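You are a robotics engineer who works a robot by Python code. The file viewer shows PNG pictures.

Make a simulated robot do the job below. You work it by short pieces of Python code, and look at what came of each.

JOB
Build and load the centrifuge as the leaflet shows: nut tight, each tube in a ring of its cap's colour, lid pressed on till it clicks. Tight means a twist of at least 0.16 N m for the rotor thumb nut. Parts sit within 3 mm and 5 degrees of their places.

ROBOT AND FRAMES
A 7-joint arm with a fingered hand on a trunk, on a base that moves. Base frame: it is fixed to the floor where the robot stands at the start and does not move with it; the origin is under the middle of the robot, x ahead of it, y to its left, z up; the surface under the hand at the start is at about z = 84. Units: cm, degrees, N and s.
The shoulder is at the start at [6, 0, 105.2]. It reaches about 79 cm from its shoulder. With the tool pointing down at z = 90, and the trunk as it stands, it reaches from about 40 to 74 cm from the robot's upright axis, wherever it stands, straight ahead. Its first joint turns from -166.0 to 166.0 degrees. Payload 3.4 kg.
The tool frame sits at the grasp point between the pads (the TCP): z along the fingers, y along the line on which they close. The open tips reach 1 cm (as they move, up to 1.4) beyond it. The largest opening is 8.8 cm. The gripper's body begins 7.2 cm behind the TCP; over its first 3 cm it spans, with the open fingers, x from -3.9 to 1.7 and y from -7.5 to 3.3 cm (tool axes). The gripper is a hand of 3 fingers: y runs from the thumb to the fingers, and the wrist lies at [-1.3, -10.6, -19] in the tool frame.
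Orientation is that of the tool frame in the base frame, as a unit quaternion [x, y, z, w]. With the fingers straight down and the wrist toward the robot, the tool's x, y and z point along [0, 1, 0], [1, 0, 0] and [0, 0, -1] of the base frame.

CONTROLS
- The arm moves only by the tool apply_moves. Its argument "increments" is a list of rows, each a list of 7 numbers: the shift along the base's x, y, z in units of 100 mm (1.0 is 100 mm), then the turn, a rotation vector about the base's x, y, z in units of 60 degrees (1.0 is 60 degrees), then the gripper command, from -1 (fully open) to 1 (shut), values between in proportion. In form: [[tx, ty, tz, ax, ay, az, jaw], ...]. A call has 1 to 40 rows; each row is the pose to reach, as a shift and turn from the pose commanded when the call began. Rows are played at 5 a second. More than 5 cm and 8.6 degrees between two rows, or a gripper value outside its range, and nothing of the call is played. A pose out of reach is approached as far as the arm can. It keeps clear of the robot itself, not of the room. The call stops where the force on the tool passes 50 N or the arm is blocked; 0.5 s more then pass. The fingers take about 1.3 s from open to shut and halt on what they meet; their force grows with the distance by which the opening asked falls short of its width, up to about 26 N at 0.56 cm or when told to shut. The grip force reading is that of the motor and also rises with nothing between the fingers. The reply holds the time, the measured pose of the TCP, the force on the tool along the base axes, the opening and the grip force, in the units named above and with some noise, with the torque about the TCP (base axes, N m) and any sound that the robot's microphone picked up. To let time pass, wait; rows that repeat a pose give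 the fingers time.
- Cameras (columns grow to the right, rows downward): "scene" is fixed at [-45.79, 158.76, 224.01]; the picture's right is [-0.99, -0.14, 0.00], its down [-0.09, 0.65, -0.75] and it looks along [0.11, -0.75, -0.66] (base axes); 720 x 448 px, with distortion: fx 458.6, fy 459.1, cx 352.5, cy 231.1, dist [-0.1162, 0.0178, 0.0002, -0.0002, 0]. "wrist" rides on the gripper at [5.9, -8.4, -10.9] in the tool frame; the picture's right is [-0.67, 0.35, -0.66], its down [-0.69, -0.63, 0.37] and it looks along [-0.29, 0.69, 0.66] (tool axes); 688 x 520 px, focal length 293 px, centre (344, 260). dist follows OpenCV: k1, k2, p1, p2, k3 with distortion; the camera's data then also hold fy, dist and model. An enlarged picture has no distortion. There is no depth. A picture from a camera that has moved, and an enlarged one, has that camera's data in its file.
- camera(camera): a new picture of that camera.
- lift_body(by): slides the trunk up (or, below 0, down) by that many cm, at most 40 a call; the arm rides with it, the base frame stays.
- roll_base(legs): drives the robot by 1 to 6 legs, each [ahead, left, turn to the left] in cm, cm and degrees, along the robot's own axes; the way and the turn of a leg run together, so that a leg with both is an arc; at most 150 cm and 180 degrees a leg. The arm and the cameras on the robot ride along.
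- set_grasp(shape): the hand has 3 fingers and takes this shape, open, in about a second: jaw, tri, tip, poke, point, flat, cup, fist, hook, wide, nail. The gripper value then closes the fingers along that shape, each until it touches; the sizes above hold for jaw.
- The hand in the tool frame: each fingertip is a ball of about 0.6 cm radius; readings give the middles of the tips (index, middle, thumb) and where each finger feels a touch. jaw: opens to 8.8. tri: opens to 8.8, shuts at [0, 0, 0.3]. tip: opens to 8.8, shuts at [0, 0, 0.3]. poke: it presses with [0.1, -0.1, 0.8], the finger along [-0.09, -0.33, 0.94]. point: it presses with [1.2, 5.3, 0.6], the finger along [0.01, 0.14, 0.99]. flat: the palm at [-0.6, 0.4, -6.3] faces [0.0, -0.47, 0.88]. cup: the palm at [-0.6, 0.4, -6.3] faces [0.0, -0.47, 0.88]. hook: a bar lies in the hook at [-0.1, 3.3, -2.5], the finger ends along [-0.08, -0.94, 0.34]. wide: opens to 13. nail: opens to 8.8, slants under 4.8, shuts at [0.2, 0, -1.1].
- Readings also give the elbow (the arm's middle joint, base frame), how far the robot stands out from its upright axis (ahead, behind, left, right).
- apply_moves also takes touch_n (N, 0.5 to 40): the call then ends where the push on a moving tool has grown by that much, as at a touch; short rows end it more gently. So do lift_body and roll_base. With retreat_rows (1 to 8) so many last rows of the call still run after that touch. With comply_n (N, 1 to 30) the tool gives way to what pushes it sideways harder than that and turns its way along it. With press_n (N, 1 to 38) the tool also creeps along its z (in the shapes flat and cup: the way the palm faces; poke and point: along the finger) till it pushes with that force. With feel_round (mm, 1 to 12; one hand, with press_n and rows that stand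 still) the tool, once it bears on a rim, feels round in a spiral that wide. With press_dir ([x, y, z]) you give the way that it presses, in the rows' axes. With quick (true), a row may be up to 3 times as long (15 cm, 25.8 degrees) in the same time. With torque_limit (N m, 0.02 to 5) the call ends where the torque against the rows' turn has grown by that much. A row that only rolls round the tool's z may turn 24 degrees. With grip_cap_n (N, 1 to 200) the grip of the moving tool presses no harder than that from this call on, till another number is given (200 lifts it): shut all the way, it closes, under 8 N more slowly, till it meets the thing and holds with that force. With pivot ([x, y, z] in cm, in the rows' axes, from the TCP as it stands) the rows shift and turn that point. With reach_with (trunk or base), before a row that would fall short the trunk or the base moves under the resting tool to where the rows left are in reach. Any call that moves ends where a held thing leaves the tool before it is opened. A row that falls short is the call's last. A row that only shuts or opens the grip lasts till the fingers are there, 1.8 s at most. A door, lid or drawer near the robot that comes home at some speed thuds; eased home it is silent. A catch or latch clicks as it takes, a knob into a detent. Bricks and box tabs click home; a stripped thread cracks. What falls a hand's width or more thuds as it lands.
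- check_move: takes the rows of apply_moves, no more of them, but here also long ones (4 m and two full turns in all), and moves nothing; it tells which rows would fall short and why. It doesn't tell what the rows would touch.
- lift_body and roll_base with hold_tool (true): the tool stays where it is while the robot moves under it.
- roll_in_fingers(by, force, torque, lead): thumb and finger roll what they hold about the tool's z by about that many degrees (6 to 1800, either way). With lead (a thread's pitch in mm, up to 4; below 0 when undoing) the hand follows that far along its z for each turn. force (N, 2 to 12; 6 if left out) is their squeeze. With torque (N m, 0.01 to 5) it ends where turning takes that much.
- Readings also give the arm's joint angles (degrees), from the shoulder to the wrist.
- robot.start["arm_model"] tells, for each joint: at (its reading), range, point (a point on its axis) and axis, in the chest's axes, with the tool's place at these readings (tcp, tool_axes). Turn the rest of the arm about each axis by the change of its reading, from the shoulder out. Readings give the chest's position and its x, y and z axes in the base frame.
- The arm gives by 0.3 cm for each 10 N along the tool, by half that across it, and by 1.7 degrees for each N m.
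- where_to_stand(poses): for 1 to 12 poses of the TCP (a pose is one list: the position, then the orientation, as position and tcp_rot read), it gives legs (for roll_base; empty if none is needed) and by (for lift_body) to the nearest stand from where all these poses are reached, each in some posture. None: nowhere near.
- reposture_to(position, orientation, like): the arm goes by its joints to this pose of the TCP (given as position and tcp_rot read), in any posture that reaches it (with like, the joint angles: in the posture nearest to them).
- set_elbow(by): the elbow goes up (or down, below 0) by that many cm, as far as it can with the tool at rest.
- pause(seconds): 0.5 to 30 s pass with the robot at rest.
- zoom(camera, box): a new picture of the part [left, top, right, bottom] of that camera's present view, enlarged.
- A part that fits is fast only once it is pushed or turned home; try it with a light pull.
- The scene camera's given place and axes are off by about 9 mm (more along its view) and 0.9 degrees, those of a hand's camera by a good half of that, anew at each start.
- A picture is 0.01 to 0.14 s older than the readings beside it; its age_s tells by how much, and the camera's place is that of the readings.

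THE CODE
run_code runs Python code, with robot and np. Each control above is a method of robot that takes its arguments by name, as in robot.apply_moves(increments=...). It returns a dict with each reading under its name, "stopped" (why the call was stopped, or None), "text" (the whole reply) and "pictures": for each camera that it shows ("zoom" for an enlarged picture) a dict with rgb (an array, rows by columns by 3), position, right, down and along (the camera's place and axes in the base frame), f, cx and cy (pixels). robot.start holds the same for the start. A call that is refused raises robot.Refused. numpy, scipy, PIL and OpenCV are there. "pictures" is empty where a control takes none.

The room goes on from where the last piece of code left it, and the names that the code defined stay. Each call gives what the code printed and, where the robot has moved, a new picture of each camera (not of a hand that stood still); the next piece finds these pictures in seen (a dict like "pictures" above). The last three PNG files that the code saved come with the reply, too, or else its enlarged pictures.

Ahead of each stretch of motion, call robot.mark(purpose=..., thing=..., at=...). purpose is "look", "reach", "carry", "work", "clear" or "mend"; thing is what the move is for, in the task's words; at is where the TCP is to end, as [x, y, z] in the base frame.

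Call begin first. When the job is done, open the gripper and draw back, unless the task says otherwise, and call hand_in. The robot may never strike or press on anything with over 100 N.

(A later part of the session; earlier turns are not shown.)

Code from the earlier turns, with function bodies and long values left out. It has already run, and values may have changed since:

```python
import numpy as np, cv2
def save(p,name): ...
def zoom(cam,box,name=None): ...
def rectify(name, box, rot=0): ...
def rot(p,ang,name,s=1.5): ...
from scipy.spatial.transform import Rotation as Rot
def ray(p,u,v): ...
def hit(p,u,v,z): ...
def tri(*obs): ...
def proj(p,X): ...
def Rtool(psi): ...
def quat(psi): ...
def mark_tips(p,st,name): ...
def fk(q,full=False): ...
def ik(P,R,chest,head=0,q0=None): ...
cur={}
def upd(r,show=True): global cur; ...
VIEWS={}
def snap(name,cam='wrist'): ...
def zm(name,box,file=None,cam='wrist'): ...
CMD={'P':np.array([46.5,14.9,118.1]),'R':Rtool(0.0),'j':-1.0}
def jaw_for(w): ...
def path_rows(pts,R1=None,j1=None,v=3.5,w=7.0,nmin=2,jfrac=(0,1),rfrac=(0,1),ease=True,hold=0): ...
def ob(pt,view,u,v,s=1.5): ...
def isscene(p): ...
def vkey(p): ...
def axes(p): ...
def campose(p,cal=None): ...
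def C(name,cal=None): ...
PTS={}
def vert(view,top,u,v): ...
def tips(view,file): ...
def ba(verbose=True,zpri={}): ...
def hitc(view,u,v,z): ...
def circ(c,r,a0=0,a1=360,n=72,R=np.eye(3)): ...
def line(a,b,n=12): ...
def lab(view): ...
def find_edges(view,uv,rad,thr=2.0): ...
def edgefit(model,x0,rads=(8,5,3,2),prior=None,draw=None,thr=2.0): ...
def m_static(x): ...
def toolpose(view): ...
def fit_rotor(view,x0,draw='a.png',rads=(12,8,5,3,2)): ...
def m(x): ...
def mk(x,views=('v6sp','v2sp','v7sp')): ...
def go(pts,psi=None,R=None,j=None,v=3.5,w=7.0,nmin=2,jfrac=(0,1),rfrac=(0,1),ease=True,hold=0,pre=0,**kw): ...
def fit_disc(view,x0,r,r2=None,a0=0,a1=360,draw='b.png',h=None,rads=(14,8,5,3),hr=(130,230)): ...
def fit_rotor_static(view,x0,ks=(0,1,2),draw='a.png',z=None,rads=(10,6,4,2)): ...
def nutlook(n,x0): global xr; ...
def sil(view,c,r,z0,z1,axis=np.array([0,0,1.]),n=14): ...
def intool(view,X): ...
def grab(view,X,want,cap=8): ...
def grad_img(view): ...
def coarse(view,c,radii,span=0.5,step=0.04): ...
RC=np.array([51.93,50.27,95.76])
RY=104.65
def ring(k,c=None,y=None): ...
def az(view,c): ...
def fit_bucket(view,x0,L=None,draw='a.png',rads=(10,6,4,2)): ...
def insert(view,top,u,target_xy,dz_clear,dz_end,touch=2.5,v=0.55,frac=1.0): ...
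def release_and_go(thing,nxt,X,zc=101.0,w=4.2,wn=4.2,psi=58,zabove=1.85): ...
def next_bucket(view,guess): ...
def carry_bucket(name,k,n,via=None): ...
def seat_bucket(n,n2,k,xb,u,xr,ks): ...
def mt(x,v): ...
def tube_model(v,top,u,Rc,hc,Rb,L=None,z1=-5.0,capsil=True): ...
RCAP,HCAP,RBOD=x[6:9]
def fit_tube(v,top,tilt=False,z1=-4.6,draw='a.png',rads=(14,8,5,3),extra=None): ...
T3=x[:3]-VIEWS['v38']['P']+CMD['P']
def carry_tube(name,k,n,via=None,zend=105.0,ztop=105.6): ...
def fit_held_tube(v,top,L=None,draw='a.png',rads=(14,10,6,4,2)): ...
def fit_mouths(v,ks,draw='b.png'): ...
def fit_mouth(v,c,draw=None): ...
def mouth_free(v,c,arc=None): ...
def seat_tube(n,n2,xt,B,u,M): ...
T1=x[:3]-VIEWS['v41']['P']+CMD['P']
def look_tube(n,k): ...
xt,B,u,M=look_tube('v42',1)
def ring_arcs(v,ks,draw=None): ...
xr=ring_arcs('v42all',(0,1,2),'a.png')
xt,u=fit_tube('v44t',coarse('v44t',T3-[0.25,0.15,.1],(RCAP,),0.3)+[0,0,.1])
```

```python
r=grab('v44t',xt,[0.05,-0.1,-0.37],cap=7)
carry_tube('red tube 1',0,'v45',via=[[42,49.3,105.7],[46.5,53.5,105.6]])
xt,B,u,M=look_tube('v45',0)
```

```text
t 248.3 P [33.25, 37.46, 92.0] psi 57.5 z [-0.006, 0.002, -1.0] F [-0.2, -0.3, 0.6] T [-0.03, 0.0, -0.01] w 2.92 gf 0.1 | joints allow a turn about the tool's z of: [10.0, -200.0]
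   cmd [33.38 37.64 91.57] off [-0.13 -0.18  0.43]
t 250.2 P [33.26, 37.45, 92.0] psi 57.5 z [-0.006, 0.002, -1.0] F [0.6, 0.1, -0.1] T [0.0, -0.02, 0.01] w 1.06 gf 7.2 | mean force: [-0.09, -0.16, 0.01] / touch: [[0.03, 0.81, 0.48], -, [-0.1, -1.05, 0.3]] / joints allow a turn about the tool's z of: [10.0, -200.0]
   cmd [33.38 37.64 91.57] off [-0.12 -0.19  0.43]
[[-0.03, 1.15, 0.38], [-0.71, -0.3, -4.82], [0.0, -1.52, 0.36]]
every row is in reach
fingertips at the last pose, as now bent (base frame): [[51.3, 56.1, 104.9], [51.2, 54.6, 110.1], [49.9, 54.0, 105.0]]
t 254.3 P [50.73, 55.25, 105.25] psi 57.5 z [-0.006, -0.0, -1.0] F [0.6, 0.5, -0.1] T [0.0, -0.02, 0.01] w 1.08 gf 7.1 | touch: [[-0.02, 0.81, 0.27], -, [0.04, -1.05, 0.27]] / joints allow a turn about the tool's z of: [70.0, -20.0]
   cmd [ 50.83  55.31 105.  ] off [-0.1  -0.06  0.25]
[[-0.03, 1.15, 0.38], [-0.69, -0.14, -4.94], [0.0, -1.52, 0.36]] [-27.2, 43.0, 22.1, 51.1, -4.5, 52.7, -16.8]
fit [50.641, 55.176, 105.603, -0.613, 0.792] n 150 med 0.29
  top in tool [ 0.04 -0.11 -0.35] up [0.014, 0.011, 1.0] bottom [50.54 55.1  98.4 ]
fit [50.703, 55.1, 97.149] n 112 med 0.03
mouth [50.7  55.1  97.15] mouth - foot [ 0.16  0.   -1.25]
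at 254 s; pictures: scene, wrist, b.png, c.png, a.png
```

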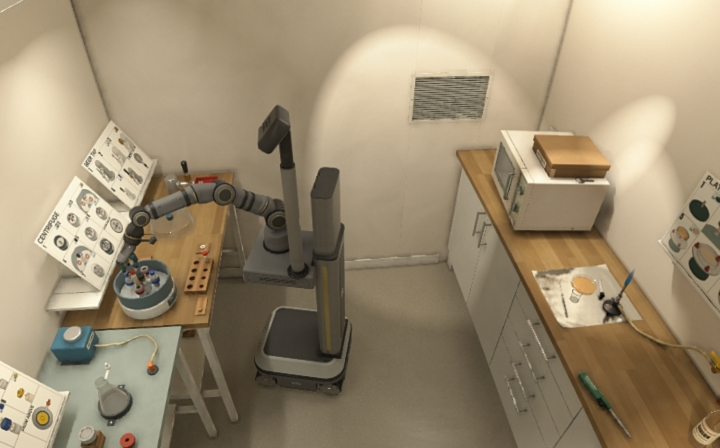

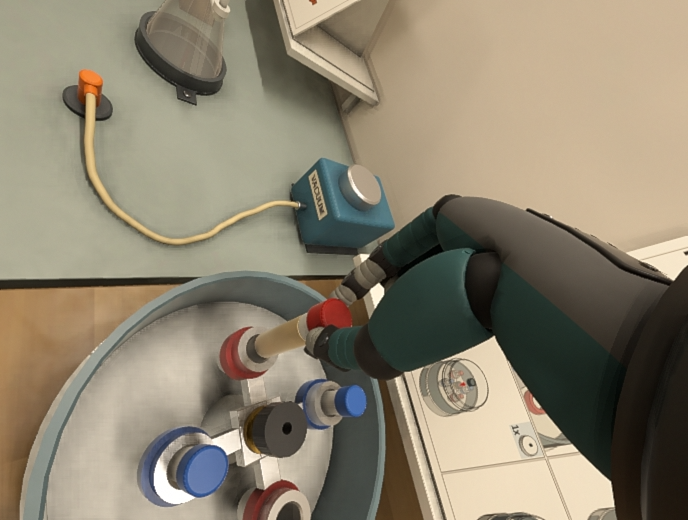

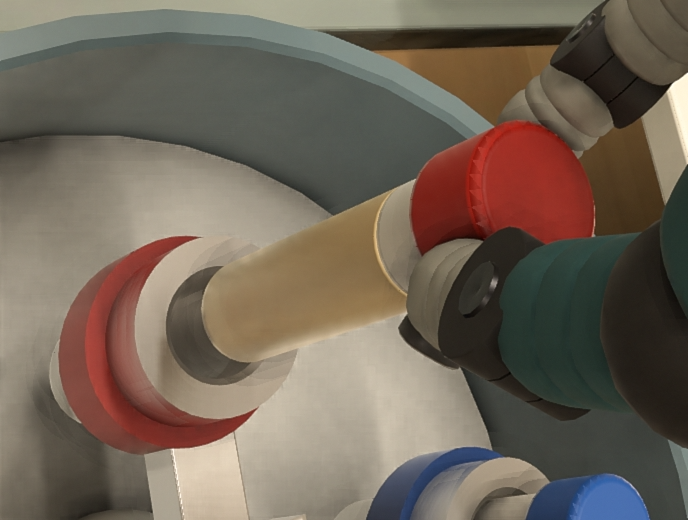

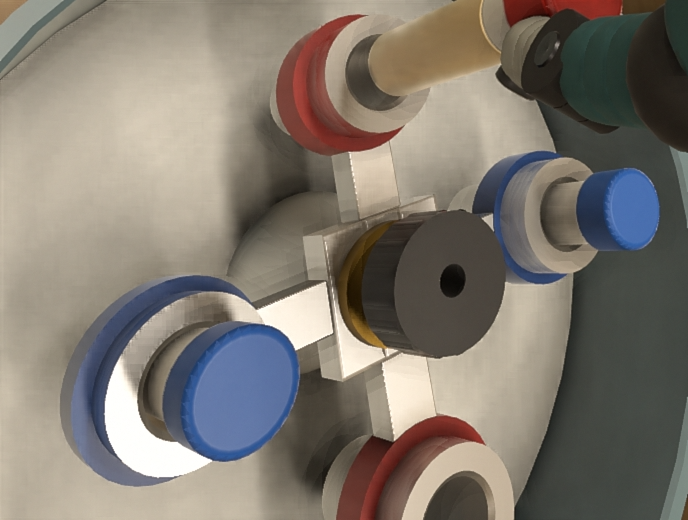

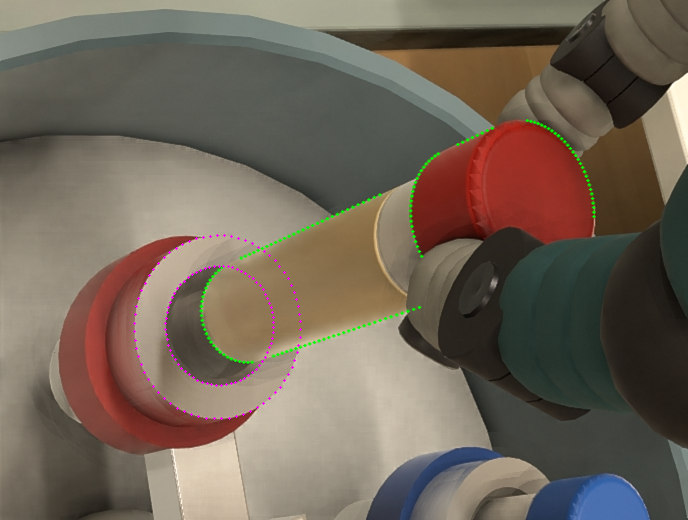

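```python
CMD['P']=CMD['P']+[-0.08,-0.08,0.2]; T1=T1+[-0.08,-0.08,0.15]
r=seat_tube('v45','v46',xt,B,u,M); save(VIEWS['v46t'],'a.png')
```

```text
shift [ 0.07 -0.07] tilt [ 0.61 -0.79  0.  ]
t 257.6 P [50.73, 55.18, 99.45] psi 57.4 z [0.009, 0.008, -1.0] F [-0.6, -0.2, 1.7] T [0.02, -0.04, 0.0] w 1.06 gf 7.1 | touch: [[0.03, 0.71, 0.42], -, [0.05, -1.1, 0.32]] / joints allow a turn about the tool's z of: [80.0, -30.0] / stopped in row 13: the force on the tool changed by as much as was asked; the commanded pose now lies on the row's line, as far along as the tool got
   cmd [50.82 55.16 99.4 ] off [-0.09  0.02  0.05]
[[-0.03, 1.15, 0.38], [-0.69, -0.14, -4.94], [0.0, -1.52, 0.36]]
top - mouth [-0.07  0.    2.65]
at 258 s; pictures: scene, wrist, a.png
```

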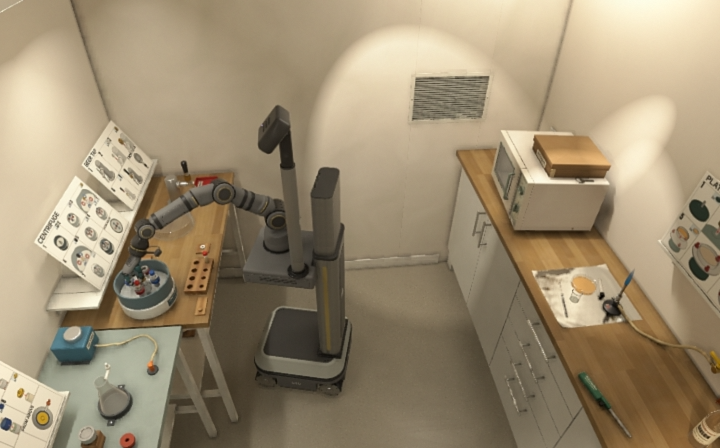

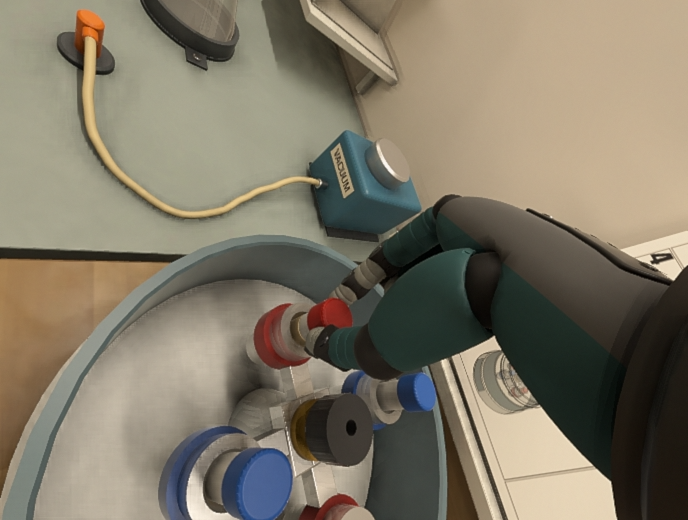

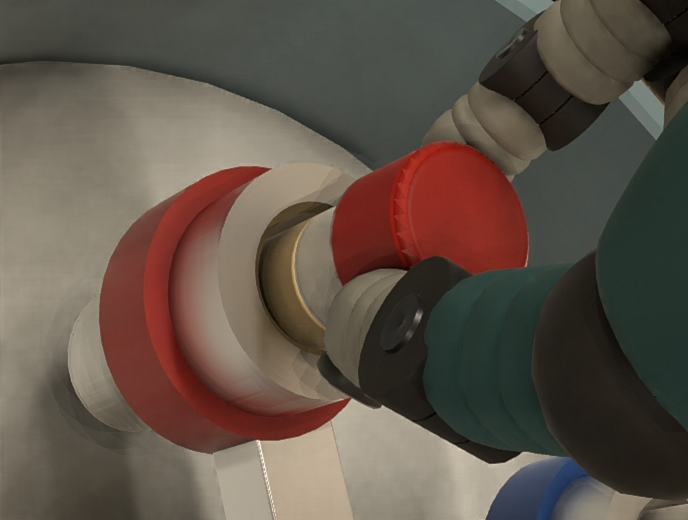

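```python
r=release_and_go('red tube 1','red tube 2',T1+[0.05,0.08,0],zc=102.8,w=3.2,wn=3.2)
snap('v47'); a=zm('v47t',[215,265,385,400])
xt,u=fit_tube('v47t',coarse('v47t',T1-[0.1,0.05,.1],(RCAP,),0.3)+[0,0,.1])
```

```text
t 259.9 P [50.91, 55.16, 102.36] psi 57.4 z [0.007, 0.008, -1.0] F [0.0, -0.4, -0.9] T [-0.01, -0.01, -0.01] w 2.95 gf 0.0 | joints allow a turn about the tool's z of: [70.0, -30.0]
   cmd [ 50.82  55.16 102.3 ] off [0.09 0.   0.06]
t 264.6 P [35.25, 28.23, 93.95] psi 57.5 z [-0.002, 0.001, -1.0] F [0.2, 0.4, -0.2] T [0.0, 0.01, 0.01] w 2.95 gf 0.1 | joints allow a turn about the tool's z of: [40.0, -190.0]
   cmd [35.26 28.32 94.04] off [-0.01 -0.09 -0.09]
[7.8, -8.2, 17.5, 140.2, 57.5, 34.6, -92.5]
fit [35.098, 28.234, 92.284] n 111 med 0.4
  top in tool [ 0.13 -0.08  1.67] up [0.0, 0.0, 1.0]
at 265 s; pictures: scene, wrist, a.png
```

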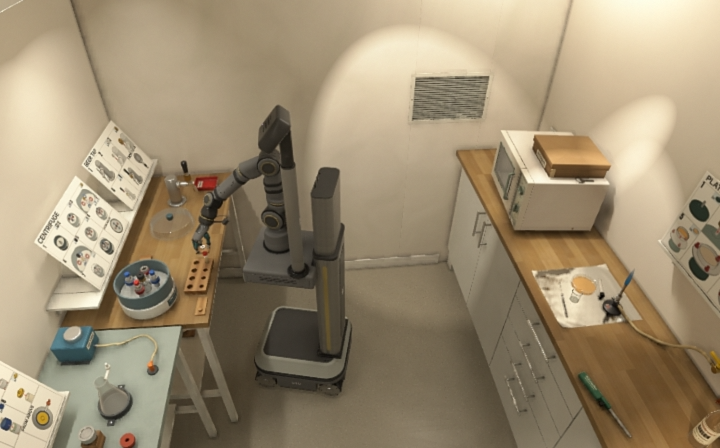

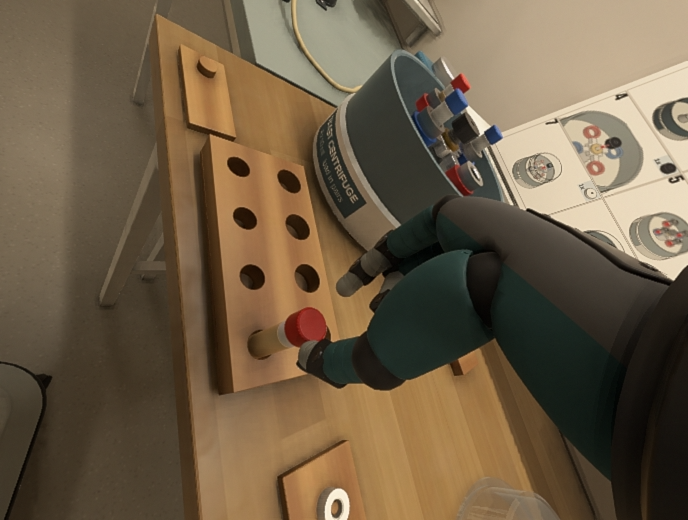

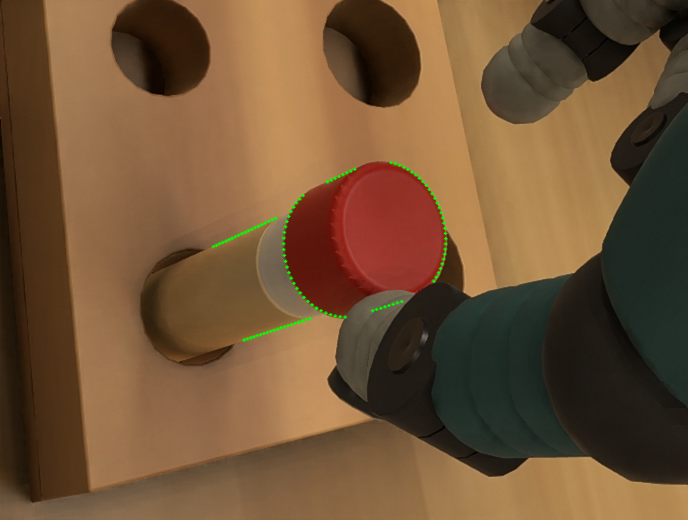

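```python
r=grab('v47t',xt,[0.05,-0.1,-0.37],cap=7)
carry_tube('red tube 2',2,'v48',zend=105.1,ztop=105.7)
xt,B,u,M=look_tube('v48',2)
```

```text
t 266.0 P [35.23, 28.46, 91.91] psi 57.5 z [-0.002, 0.001, -1.0] F [-0.4, 0.5, 0.0] T [-0.02, 0.0, 0.01] w 2.95 gf 0.0 | joints allow a turn about the tool's z of: [20.0, -190.0]
   cmd [35.21 28.39 92.01] off [ 0.02  0.07 -0.1 ]
t 267.6 P [35.25, 28.45, 91.91] psi 57.5 z [-0.002, 0.001, -1.0] F [0.7, -0.1, -0.6] T [-0.02, 0.0, 0.04] w 1.07 gf 6.1 | mean force: [-0.11, -0.14, 0.05] / touch: [[0.05, 0.82, 0.39], -, [0.02, -1.05, 0.27]] / joints allow a turn about the tool's z of: [20.0, -190.0]
   cmd [35.21 28.39 92.01] off [ 0.04  0.06 -0.1 ]
[[0.08, 1.2, 0.38], [-0.64, -0.37, -4.63], [0.04, -1.45, 0.3]]
every row is in reach
fingertips at the last pose, as now bent (base frame): [[53.9, 46.7, 104.6], [53.8, 45.0, 109.6], [52.6, 44.3, 104.7]]
t 272.2 P [53.47, 45.55, 105.05] psi 57.5 z [-0.002, 0.001, -1.0] F [-0.7, -0.5, 0.4] T [-0.01, -0.02, 0.01] w 1.07 gf 6.9 | touch: [[0.17, 0.77, 0.39], -, [0.1, -1.1, 0.34]] / joints allow a turn about the tool's z of: [100.0, -30.0]
   cmd [ 53.37  45.62 105.1 ] off [ 0.1  -0.07 -0.05]
[[0.08, 1.2, 0.38], [-0.69, -0.26, -5.0], [0.13, -1.41, 0.3]] [-11.8, 33.9, 24.3, 66.3, 4.9, 49.2, -31.2]
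fit [53.349, 45.494, 105.512, -1.522, 1.985] n 148 med 0.24
  top in tool [ 0.07 -0.11 -0.46] up [0.035, 0.027, 0.999] bottom [53.1  45.3  98.32]
fit [53.199, 45.296, 97.15] n 118 med 0.04
mouth [53.2  45.3  97.15] mouth - foot [ 0.1  -0.01 -1.17]
at 272 s; pictures: scene, wrist, b.png, c.png, a.png
```

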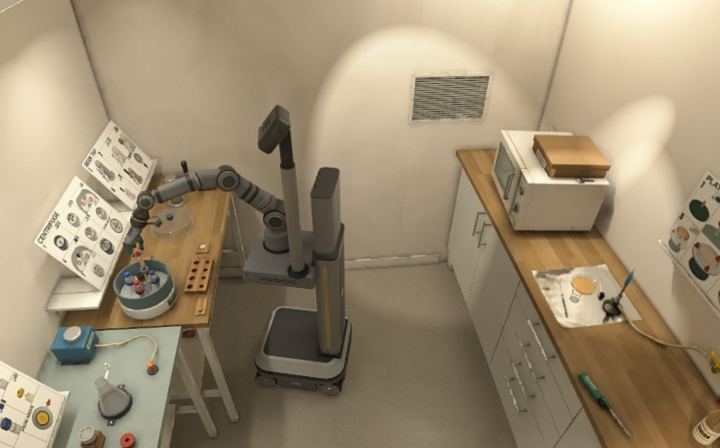

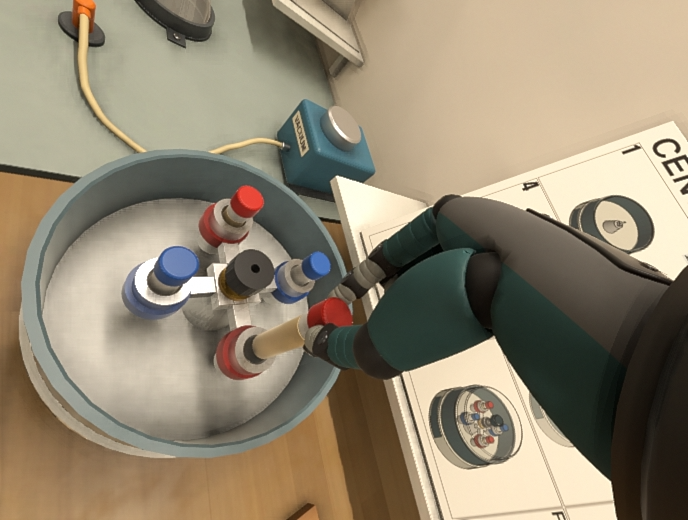

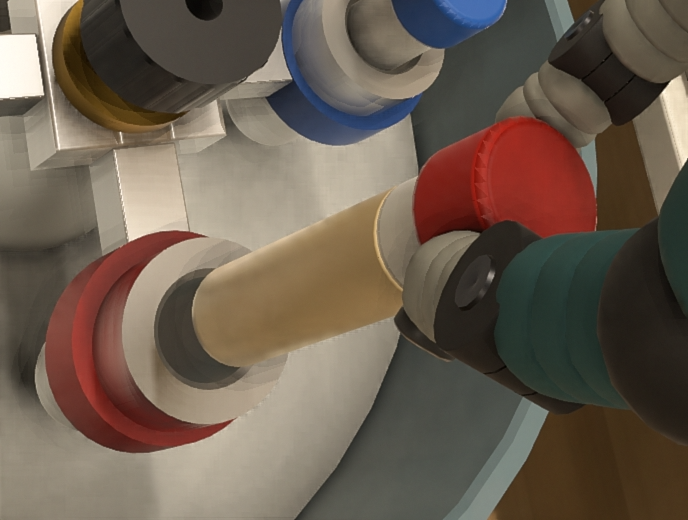

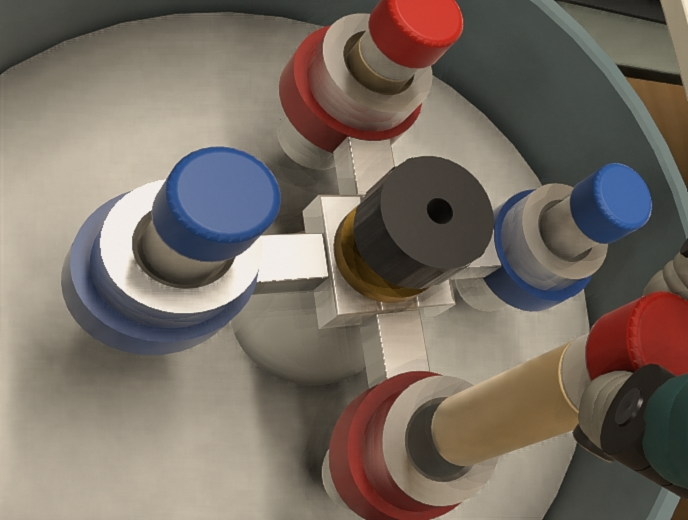

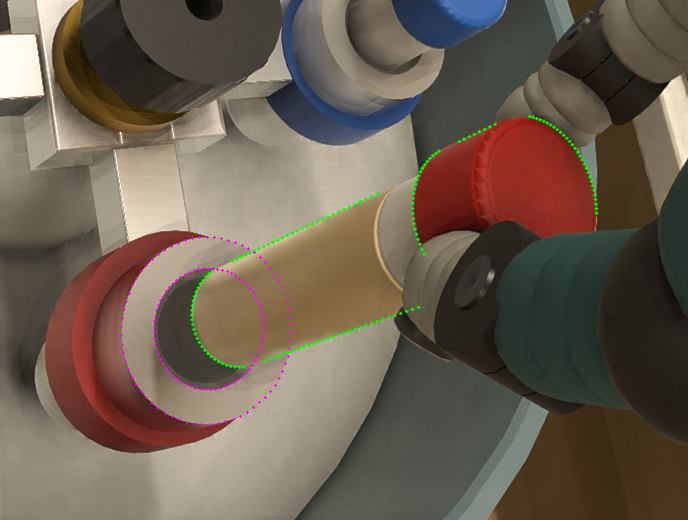

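```python
r=seat_tube('v48','v49',xt,B,u,M); save(VIEWS['v49t'],'a.png')
s=zm('slid',[145,200,200,245],'b.png',cam='scene')
K=PTS['knob']; print(K)
xk=edgefit(lambda x:[(v,circ(x[:3],x[3])) for v in ('w2','v1lid')],np.r_[K,1.35],rads=(6,4,2))
def lidc(v,uvs,z): return [np.round(np.linalg.norm(hitc(v,*uv,z)[:2]-K[:2]),2) for uv in uvs]
for z in (84,84.5,85,85.5,86): print(z,lidc('w2',[(91,250),(200,420),(340,484),(111,260),(200,407),(340,469)],z),lidc('v1lid',[(124,260),(180,430),(137,260)],z))
for z in (87.5,88,88.5,89,89.5): print(z,lidc('w2',[(580,260),(500,110),(340,38),(150,210),(250,385),(380,437)],z),lidc('v1lid',[(577,260),(500,85),(195,260)],z))
```

```text
shift [-0.13 -0.19] tilt [ 1.52 -1.98  0.  ]
t 275.5 P [53.36, 45.48, 99.32] psi 57.4 z [0.031, 0.026, -0.999] F [0.1, 0.1, 1.4] T [0.0, -0.01, -0.03] w 1.07 gf 6.6 | touch: [[0.18, 0.78, 0.4], -, [0.14, -1.07, 0.28]] / joints allow a turn about the tool's z of: [110.0, -50.0] / stopped in row 13: the force on the tool changed by as much as was asked; the commanded pose now lies on the row's line, as far along as the tool got
   cmd [53.23 45.43 99.37] off [ 0.13  0.05 -0.05]
[[0.08, 1.2, 0.38], [-0.69, -0.26, -5.0], [0.13, -1.41, 0.3]]
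top - mouth [0.03 0.11 2.63]
[62.45  5.32 91.29]
fit [62.559, 5.265, 91.209, 1.595] n 141 med 0.19
84 [np.float64(10.62), np.float64(9.91), np.float64(10.66), np.float64(9.92), np.float64(9.5), np.float64(10.0)] [np.float64(10.31), np.float64(10.34), np.float64(9.79)]
84.5 [np.float64(10.69), np.float64(10.07), np.float64(10.75), np.float64(10.01), np.float64(9.67), np.float64(10.1)] [np.float64(10.5), np.float64(10.53), np.float64(9.98)]
85 [np.float64(10.77), np.float64(10.23), np.float64(10.85), np.float64(10.1), np.float64(9.83), np.float64(10.2)] [np.float64(10.69), np.float64(10.72), np.float64(10.18)]
85.5 [np.float64(10.85), np.float64(10.39), np.float64(10.94), np.float64(10.2), np.float64(10.0), np.float64(10.31)] [np.float64(10.88), np.float64(10.9), np.float64(10.37)]
86 [np.float64(10.94), np.float64(10.55), np.float64(11.04), np.float64(10.3), np.float64(10.16), np.float64(10.41)] [np.float64(11.06), np.float64(11.09), np.float64(10.56)]
87.5 [np.float64(10.88), np.float64(10.69), np.float64(10.58), np.float64(9.23), np.float64(8.86), np.float64(9.32)] [np.float64(11.21), np.float64(11.32), np.float64(8.91)]
88 [np.float64(10.55), np.float64(10.26), np.float64(10.28), np.float64(9.32), np.float64(9.05), np.float64(9.43)] [np.float64(10.76), np.float64(10.88), np.float64(9.14)]
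88.5 [np.float64(10.23), np.float64(9.84), np.float64(9.98), np.float64(9.41), np.float64(9.23), np.float64(9.54)] [np.float64(10.31), np.float64(10.44), np.float64(9.37)]
89 [np.float64(9.91), np.float64(9.42), np.float64(9.69), np.float64(9.51), np.float64(9.42), np.float64(9.66)] [np.float64(9.85), np.float64(10.01), np.float64(9.6)]
89.5 [np.float64(9.6), np.float64(9.0), np.float64(9.4), np.float64(9.61), np.float64(9.6), np.float64(9.78)] [np.float64(9.41), np.float64(9.58), np.float64(9.82)]
at 275 s; pictures: scene, wrist, a.png, b.png
```

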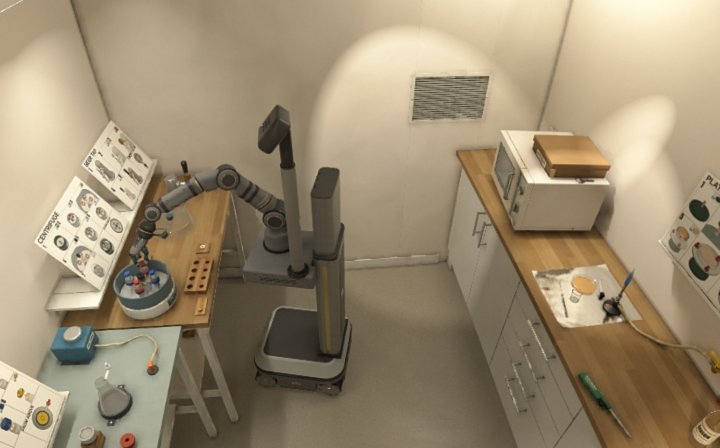

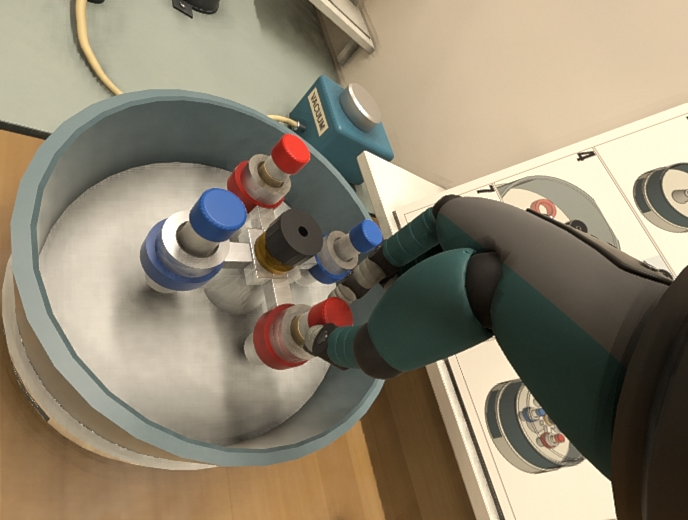

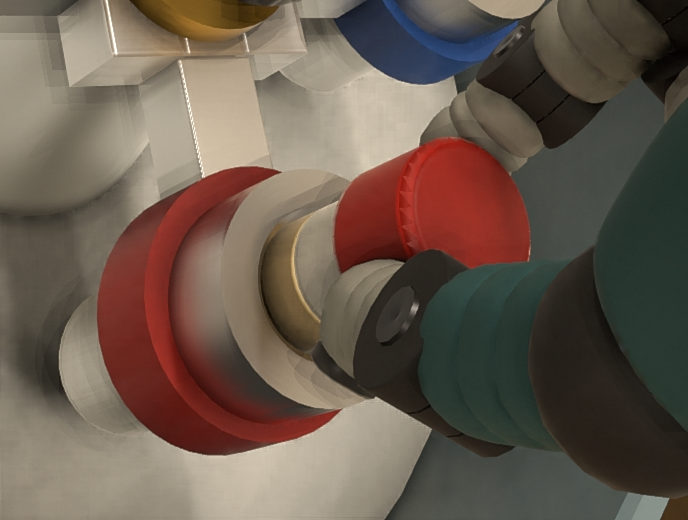

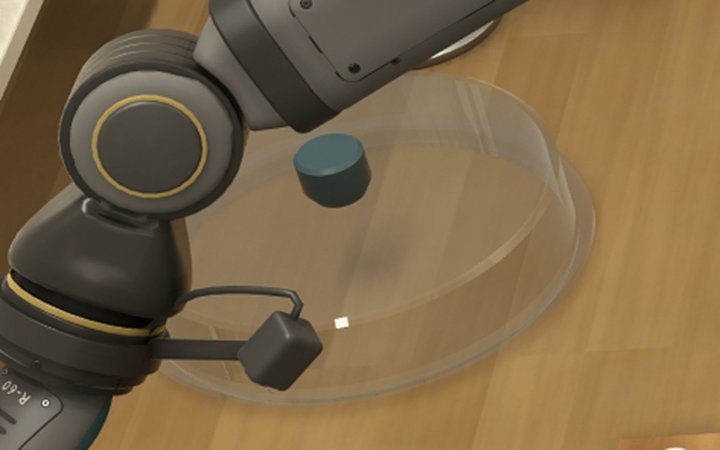

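```python
p=CMD['P'].copy()
robot.mark(purpose='clear',thing='red tube 2',at=[float(p[0]),float(p[1]),103.5])
r=go([p[0],p[1],103.5],j=jaw_for(3.2),pre=(jaw_for(3.2),1),v=2.2)
snap('v50'); a=zm('v50all',[100,170,400,420],'a.png')
robot.mark(purpose='reach',thing='lid',at=[62.5,5.3,90.4])
r=upd(robot.set_grasp(shape='tri')); print(r['fingertips']); CMD['j']=-1.0
r=go([[57,30,104],[62,8.5,99.5],[62.55,5.3,93.2]],psi=5,j=jaw_for(5.0),rfrac=(0,0.8),v=3.5); print(r['fingertips'],r['joint angles'])
snap('v51'); a=zm('v51k',[245,265,385,385],'b.png')
```

```text
t 277.7 P [53.16, 45.38, 103.54] psi 57.4 z [0.032, 0.03, -0.999] F [-0.1, -0.7, 0.0] T [-0.03, 0.0, 0.0] w 3.22 gf 0.0 | joints allow a turn about the tool's z of: [110.0, -40.0]
   cmd [ 53.23  45.43 103.5 ] off [-0.07 -0.05  0.04]
t 278.6 P [53.17, 45.37, 103.58] psi 57.4 z [0.032, 0.03, -0.999] F [-0.5, 0.1, 0.8] T [0.0, 0.03, 0.04] w 7.73 gf 0.1 | 
[[0.74, 4.86, 0.23], [-0.66, 4.42, 0.35], [0.05, -4.93, 0.07]]
t 283.9 P [62.6, 5.25, 93.01] psi 4.5 z [0.0, 0.0, -1.0] F [0.5, 0.1, -0.7] T [0.02, 0.03, 0.0] w 4.97 gf 0.1 | joints allow a turn about the tool's z of: [100.0, -60.0]
   cmd [62.55  5.3  93.2 ] off [ 0.05 -0.05 -0.19]
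[[0.69, 3.09, 0.45], [-0.73, 3.05, 0.32], [0.01, -3.06, 0.28]] [19.8, 37.4, 9.0, 81.3, 13.0, 26.9, -28.8]
at 284 s; pictures: scene, wrist, a.png, b.png
```

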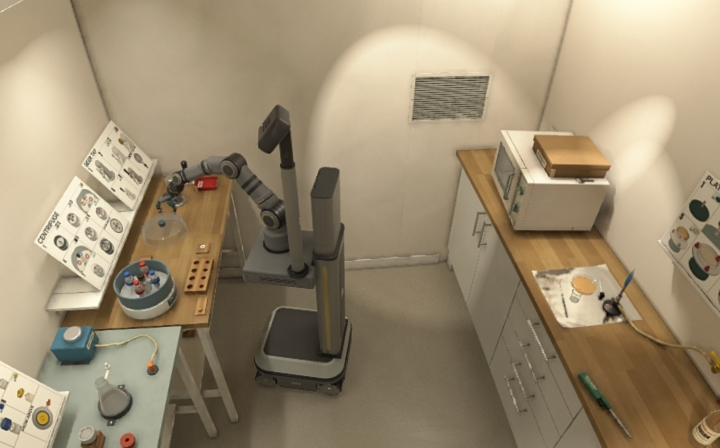

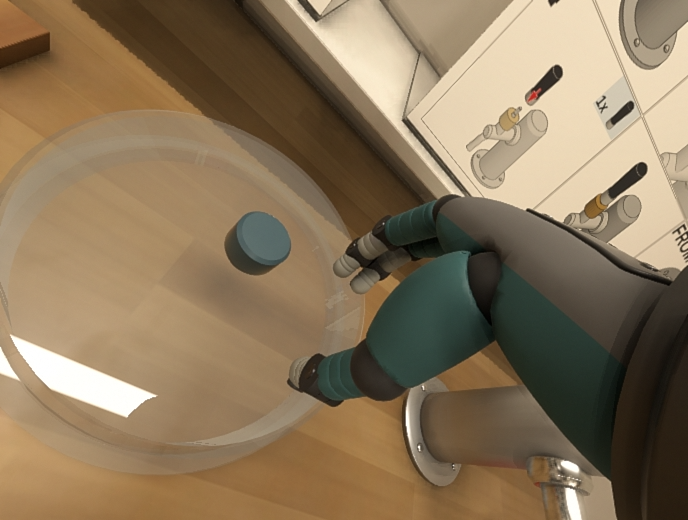

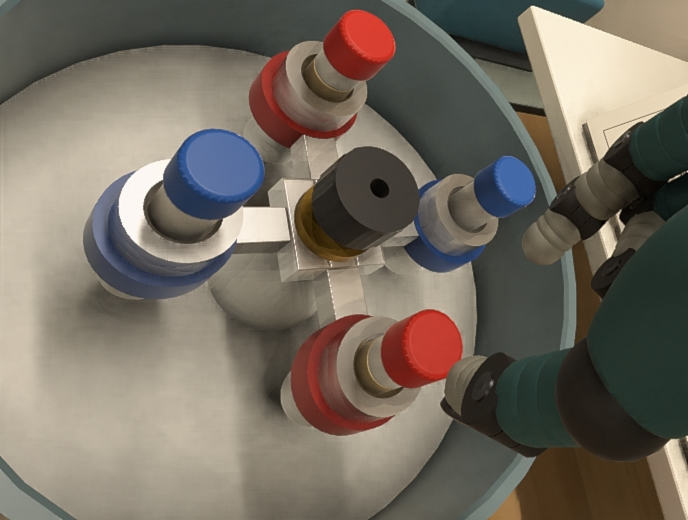

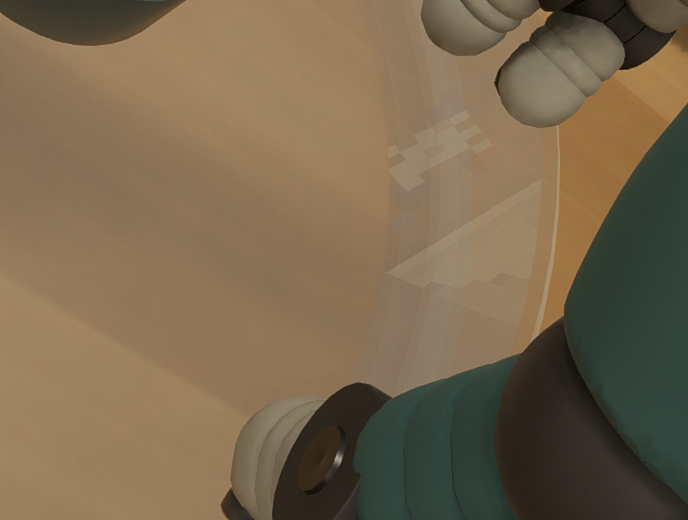

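```python
a=zm('v51k',[200,190,320,300],'a.png'); s=zm('s51',[135,200,200,255],'b.png',cam='scene'); s=zm('s51b',[105,230,225,330],'c.png',cam='scene')
c0=hitc('v51',263,236,91.1); print(c0)
xk=edgefit(lambda x:[('v51k',circ(x,1.6))],coarse('v51k',c0,(1.6,),0.4),rads=(8,5,3,2)); print(intool('v51k',xk))
print(cur['text'])
```

```text
[64.29 10.53 91.1 ]
fit [64.29, 10.372, 91.168] n 71 med 0.05
[4.98 2.08 1.84]
time_s: 283.9
position: [62.6, 5.25, 93.01]
tcp_rot: [0.679, 0.734, 0.0, 0.0]
ft_force: [0.5, 0.1, -0.7]
torque: [0.02, 0.03, 0.0]
grip_width: 4.97
gripper_force: 0.1
shape: tri
fingertips: [[0.69, 3.09, 0.45], [-0.73, 3.05, 0.32], [0.01, -3.06, 0.28]]
joint angles: [19.8, 37.4, 9.0, 81.3, 13.0, 26.9, -28.8]
elbow: [23.48, 8.59, 123.88]
joints allow a turn about the tool's z of: [100.0, -60.0]
trunk travel left (down, up): [-52.4, 6.6]
robot x, y, heading: [0.4, 14.05, -0.1]
stands out: [68.5, 24.5, 26.3, 26.3]
chest position: [0.03, 14.25, 105.1]
chest axes: [[1.0, 0.0, 0.0], [0.0, 1.0, -0.0003], [0.0, 0.0003, 1.0]]
at 284 s; pictures: a.png, b.png, c.png
```

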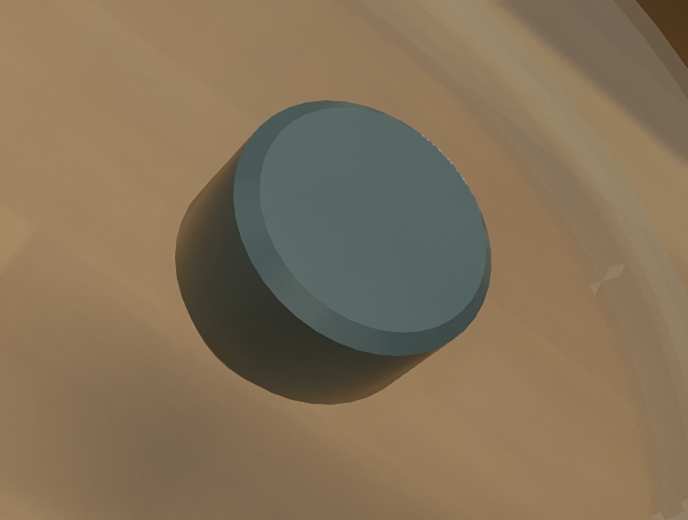

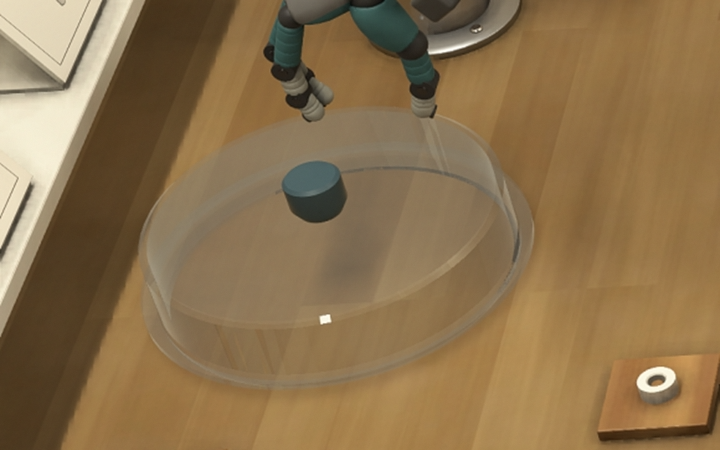

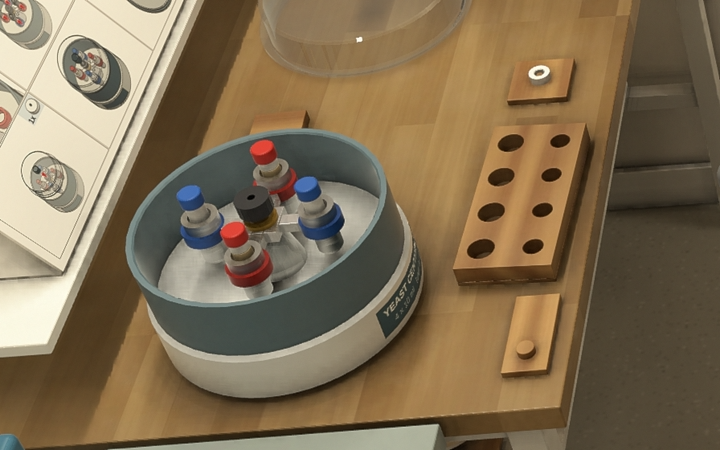

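```python
a0=az('v51k',xk)
print('knob h',edgefit(lambda x:[('v51k',circ(xk-[0,0,x[0]],1.6,a0-70,a0+70,30))],[1.7],rads=(14,8,4)))
print('top',edgefit(lambda x:[('v51k',circ(xk+[0,0,x[0]],x[1]))],[0.2,1.4],rads=(8,4,2)))
print('shelf edge',[hitc('v51',*uv,96.3) for uv in [(285,20),(375,110)]])
a=zm('v51lid',[0,95,400,490],'a.png')
robot.mark(purpose='reach',thing='lid',at=[64.3,10.4,90.4])
d=CMD['R']@(intool('v51k',xk)-[0,-0.15,0]); p=CMD['P']+[d[0],d[1],-0.2]
r=go(p,v=2.0)
snap('v52'); a=zm('v52k',[245,265,385,385])
xk=edgefit(lambda x:[('v52k',circ(x,1.6))],coarse('v52k',xk,(1.6,),0.4),rads=(8,5,3,2),draw='b.png'); print(intool('v52k',xk))
```

```text
fit [1.606] n 30 med 0.3
knob h [1.61]
fit [0.207, 1.402] n 68 med 0.15
top [0.21 1.4 ]
shelf edge [array([71.25, 18.29, 96.3 ]), array([74.09, 11.94, 96.3 ])]
t 285.1 P [64.29, 10.48, 92.78] psi 4.5 z [0.0, 0.0, -1.0] F [0.2, -0.4, -0.5] T [-0.02, 0.02, -0.03] w 4.97 gf 0.0 | joints allow a turn about the tool's z of: [90.0, -60.0]
   cmd [64.34 10.45 93.  ] off [-0.05  0.03 -0.22]
fit [64.178, 10.351, 91.148] n 66 med 0.23
[-0.12 -0.12  1.63]
at 285 s; pictures: scene, wrist, a.png, b.png
```

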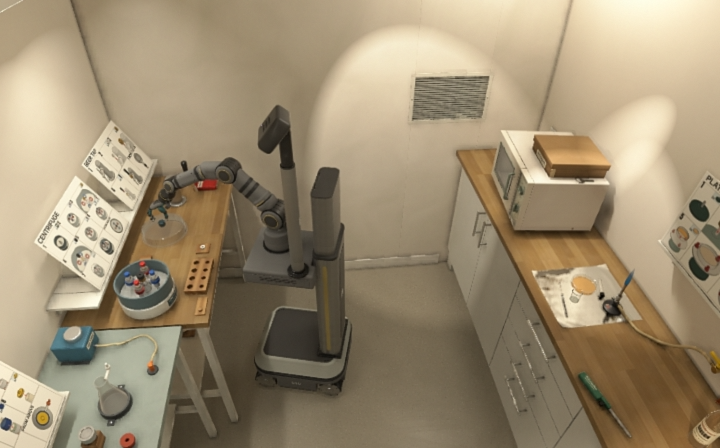

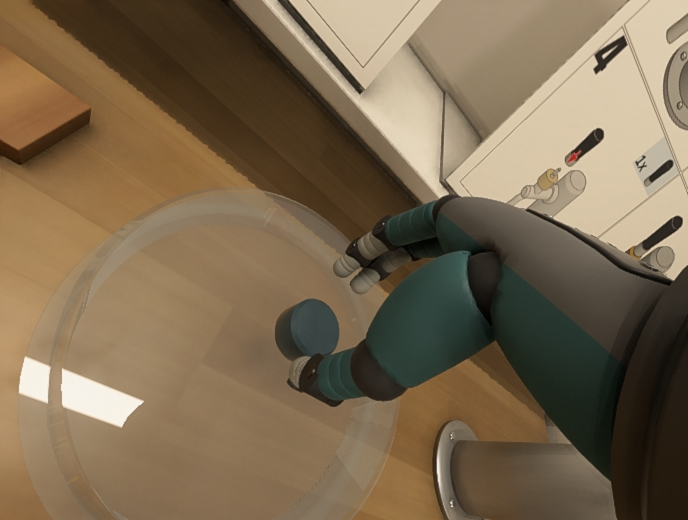

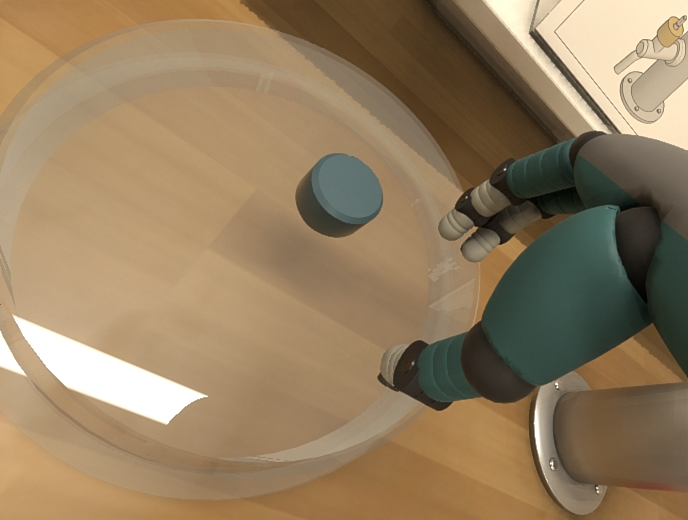

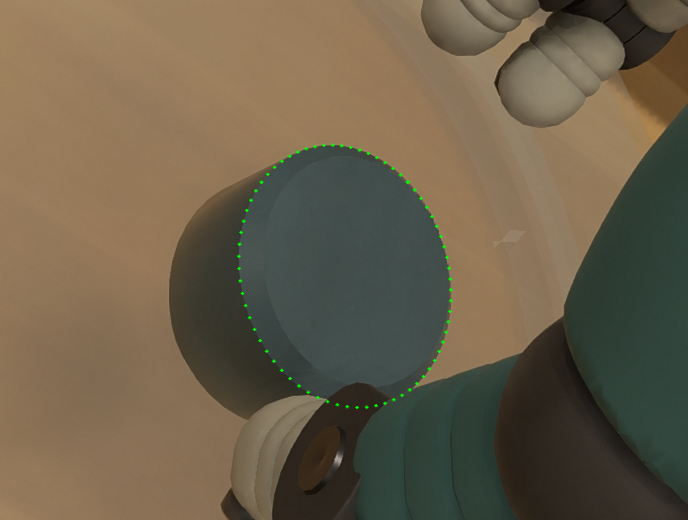

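```python
r=grab('v52k',xk,[0.0,-0.15,-0.55],cap=22)
snap('v53'); a=zm('v53k',[265,255,385,370]); a=zm('v53lid',[0,150,440,520],'b.png')
def fit_knob(v,c,draw='a.png'):
    a=az(v,c)
    def m(x):
        R=Rot.from_euler('xy',x[3:5],degrees=True).as_matrix(); u=R[:,2]
        return [(v,circ(x[:3],1.6,a-130,a+20,50,R=R)),(v,circ(x[:3]+0.205*u,1.4,a-200,a+30,60,R=R)),(v,circ(x[:3]-1.6*u,1.6,a-75,a+5,25,R=R))]
    x=edgefit(m,np.r_[coarse(v,c,(1.6,),0.3),0,0],rads=(8,5,3,2),draw=draw,thr=0.8); print('  in tool',intool(v,x)); return x
x53=fit_knob('v53k',xk)
```

```text
t 286.5 P [64.39, 10.41, 90.76] psi 4.5 z [0.0, 0.0, -1.0] F [0.2, 0.8, 0.1] T [-0.02, 0.01, -0.02] w 4.97 gf 0.1 | joints allow a turn about the tool's z of: [90.0, -60.0]
   cmd [64.38 10.34 90.82] off [ 0.01  0.07 -0.06]
t 288.4 P [64.36, 10.44, 90.76] psi 4.6 z [0.0, 0.0, -1.0] F [0.2, 1.1, 0.1] T [-0.01, 0.0, 0.04] w 2.2 gf 17.0 | mean force: [0.1, 0.24, -0.03] / touch: [[0.61, 1.3, 0.39], [-0.64, 1.43, 0.26], [0.02, -1.58, 0.26]] / joints allow a turn about the tool's z of: [90.0, -60.0]
   cmd [64.38 10.34 90.82] off [-0.02  0.1  -0.06]
[[0.85, 1.62, 0.45], [-0.81, 1.65, 0.31], [0.03, -1.97, 0.13]]
fit [64.222, 10.375, 91.363, 0.086, 0.164] n 122 med 0.22
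  in tool [-0.05 -0.14 -0.6 ]
at 288 s; pictures: scene, wrist, b.png, a.png
```

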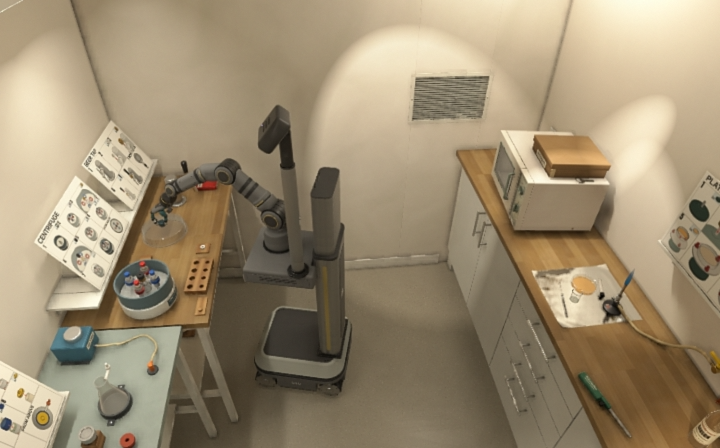

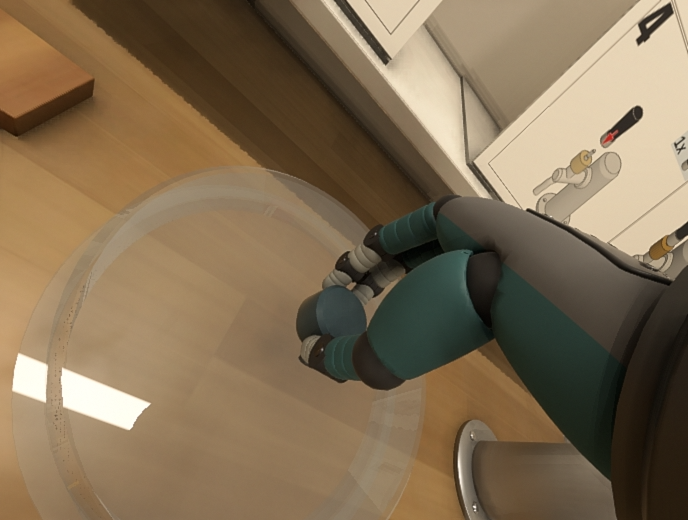

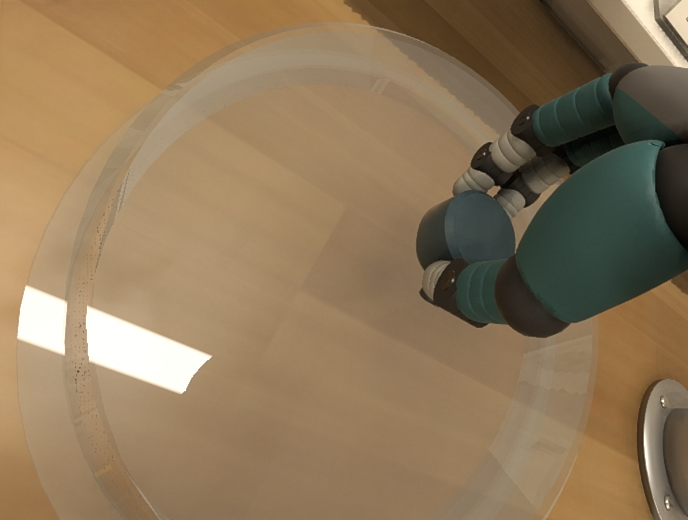

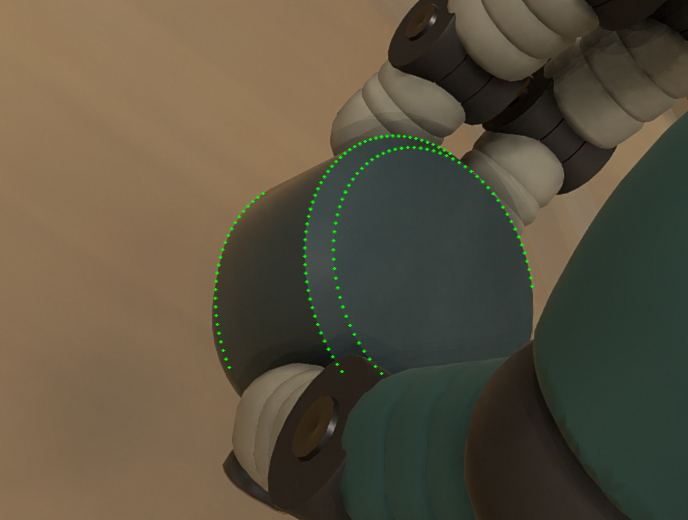

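```python
def lid_model(v,c,R,par):
    a=az(v,c); Rf,df,Rt,dt=par; u=R[:,2]
    return [(v,circ(c-df*u,Rf,a-100,a+20,90,R=R)),(v,circ(c-dt*u,Rt,a+120,a+165,25,R=R)),(v,circ(c-dt*u,Rt,a+200,a+255,35,R=R))]
lp=edgefit(lambda x:lid_model('v53lid',x53[:3],np.eye(3),x),[10.75,6.2,9.9,2.3],rads=(14,10,6,3),thr=0.8,draw='a.png')
tk=intool('v53k',x53)
tg=np.r_[51.93,50.27,0]-Rtool(38)@tk
robot.mark(purpose='carry',thing='lid',at=[float(tg[0]),float(tg[1]),102.3])
pts=[[63.6,10.5,92.5],[59.8,12.5,96.8],[55.5,24,105.6],[53.5,34,108.2],[52.2,47.5,108.2],[tg[0],tg[1],104.8]]
print(robot.check_move(increments=path_rows(pts,Rtool(38),v=2.5)[0])['text'][:200])
r=go(pts,psi=38,rfrac=(0.2,0.85),v=2.5); print(r['fingertips'],r['joint angles'])
snap('v54'); a=zm('v54k',[265,255,385,370]); a=zm('v54lid',[0,150,440,520],'b.png')
x54=fit_knob('v54k',toolpose('v54k')[0]+toolpose('v54k')[1]@tk,draw=None)
s=zm('s54',[105,235,185,315],'c.png',cam='scene')
```

```text
fit [10.873, 5.928, 9.989, 2.519] n 130 med 0.36
every row is in reach
fingertips at the last pose, as now bent (base frame): [[52.8, 52.0, 104.2], [53.8, 50.8, 104.3], [50.4, 49.2, 104.4]]
t 295.0 P [51.88, 50.46, 104.53] psi 37.8 z [-0.003, 0.004, -1.0] F [0.3, -0.1, -2.9] T [0.03, 0.01, -0.02] w 2.01 gf 22.0 | touch: [[0.58, 1.29, 0.23], [-0.77, 1.4, 0.38], [-0.08, -1.6, 0.2]] / joints allow a turn about the tool's z of: [60.0, -50.0]
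   cmd [ 52.01  50.4  104.8 ] off [-0.13  0.06 -0.27]
[[0.72, 1.47, 0.31], [-0.97, 1.7, 0.39], [-0.14, -2.01, 0.21]] [-28.0, 32.5, 13.5, 67.5, -9.6, 43.7, 4.2]
fit [51.971, 50.176, 105.072, 1.066, 1.401] n 120 med 0.23
  in tool [-0.28 -0.1  -0.54]
at 295 s; pictures: scene, wrist, a.png, b.png, c.png
```

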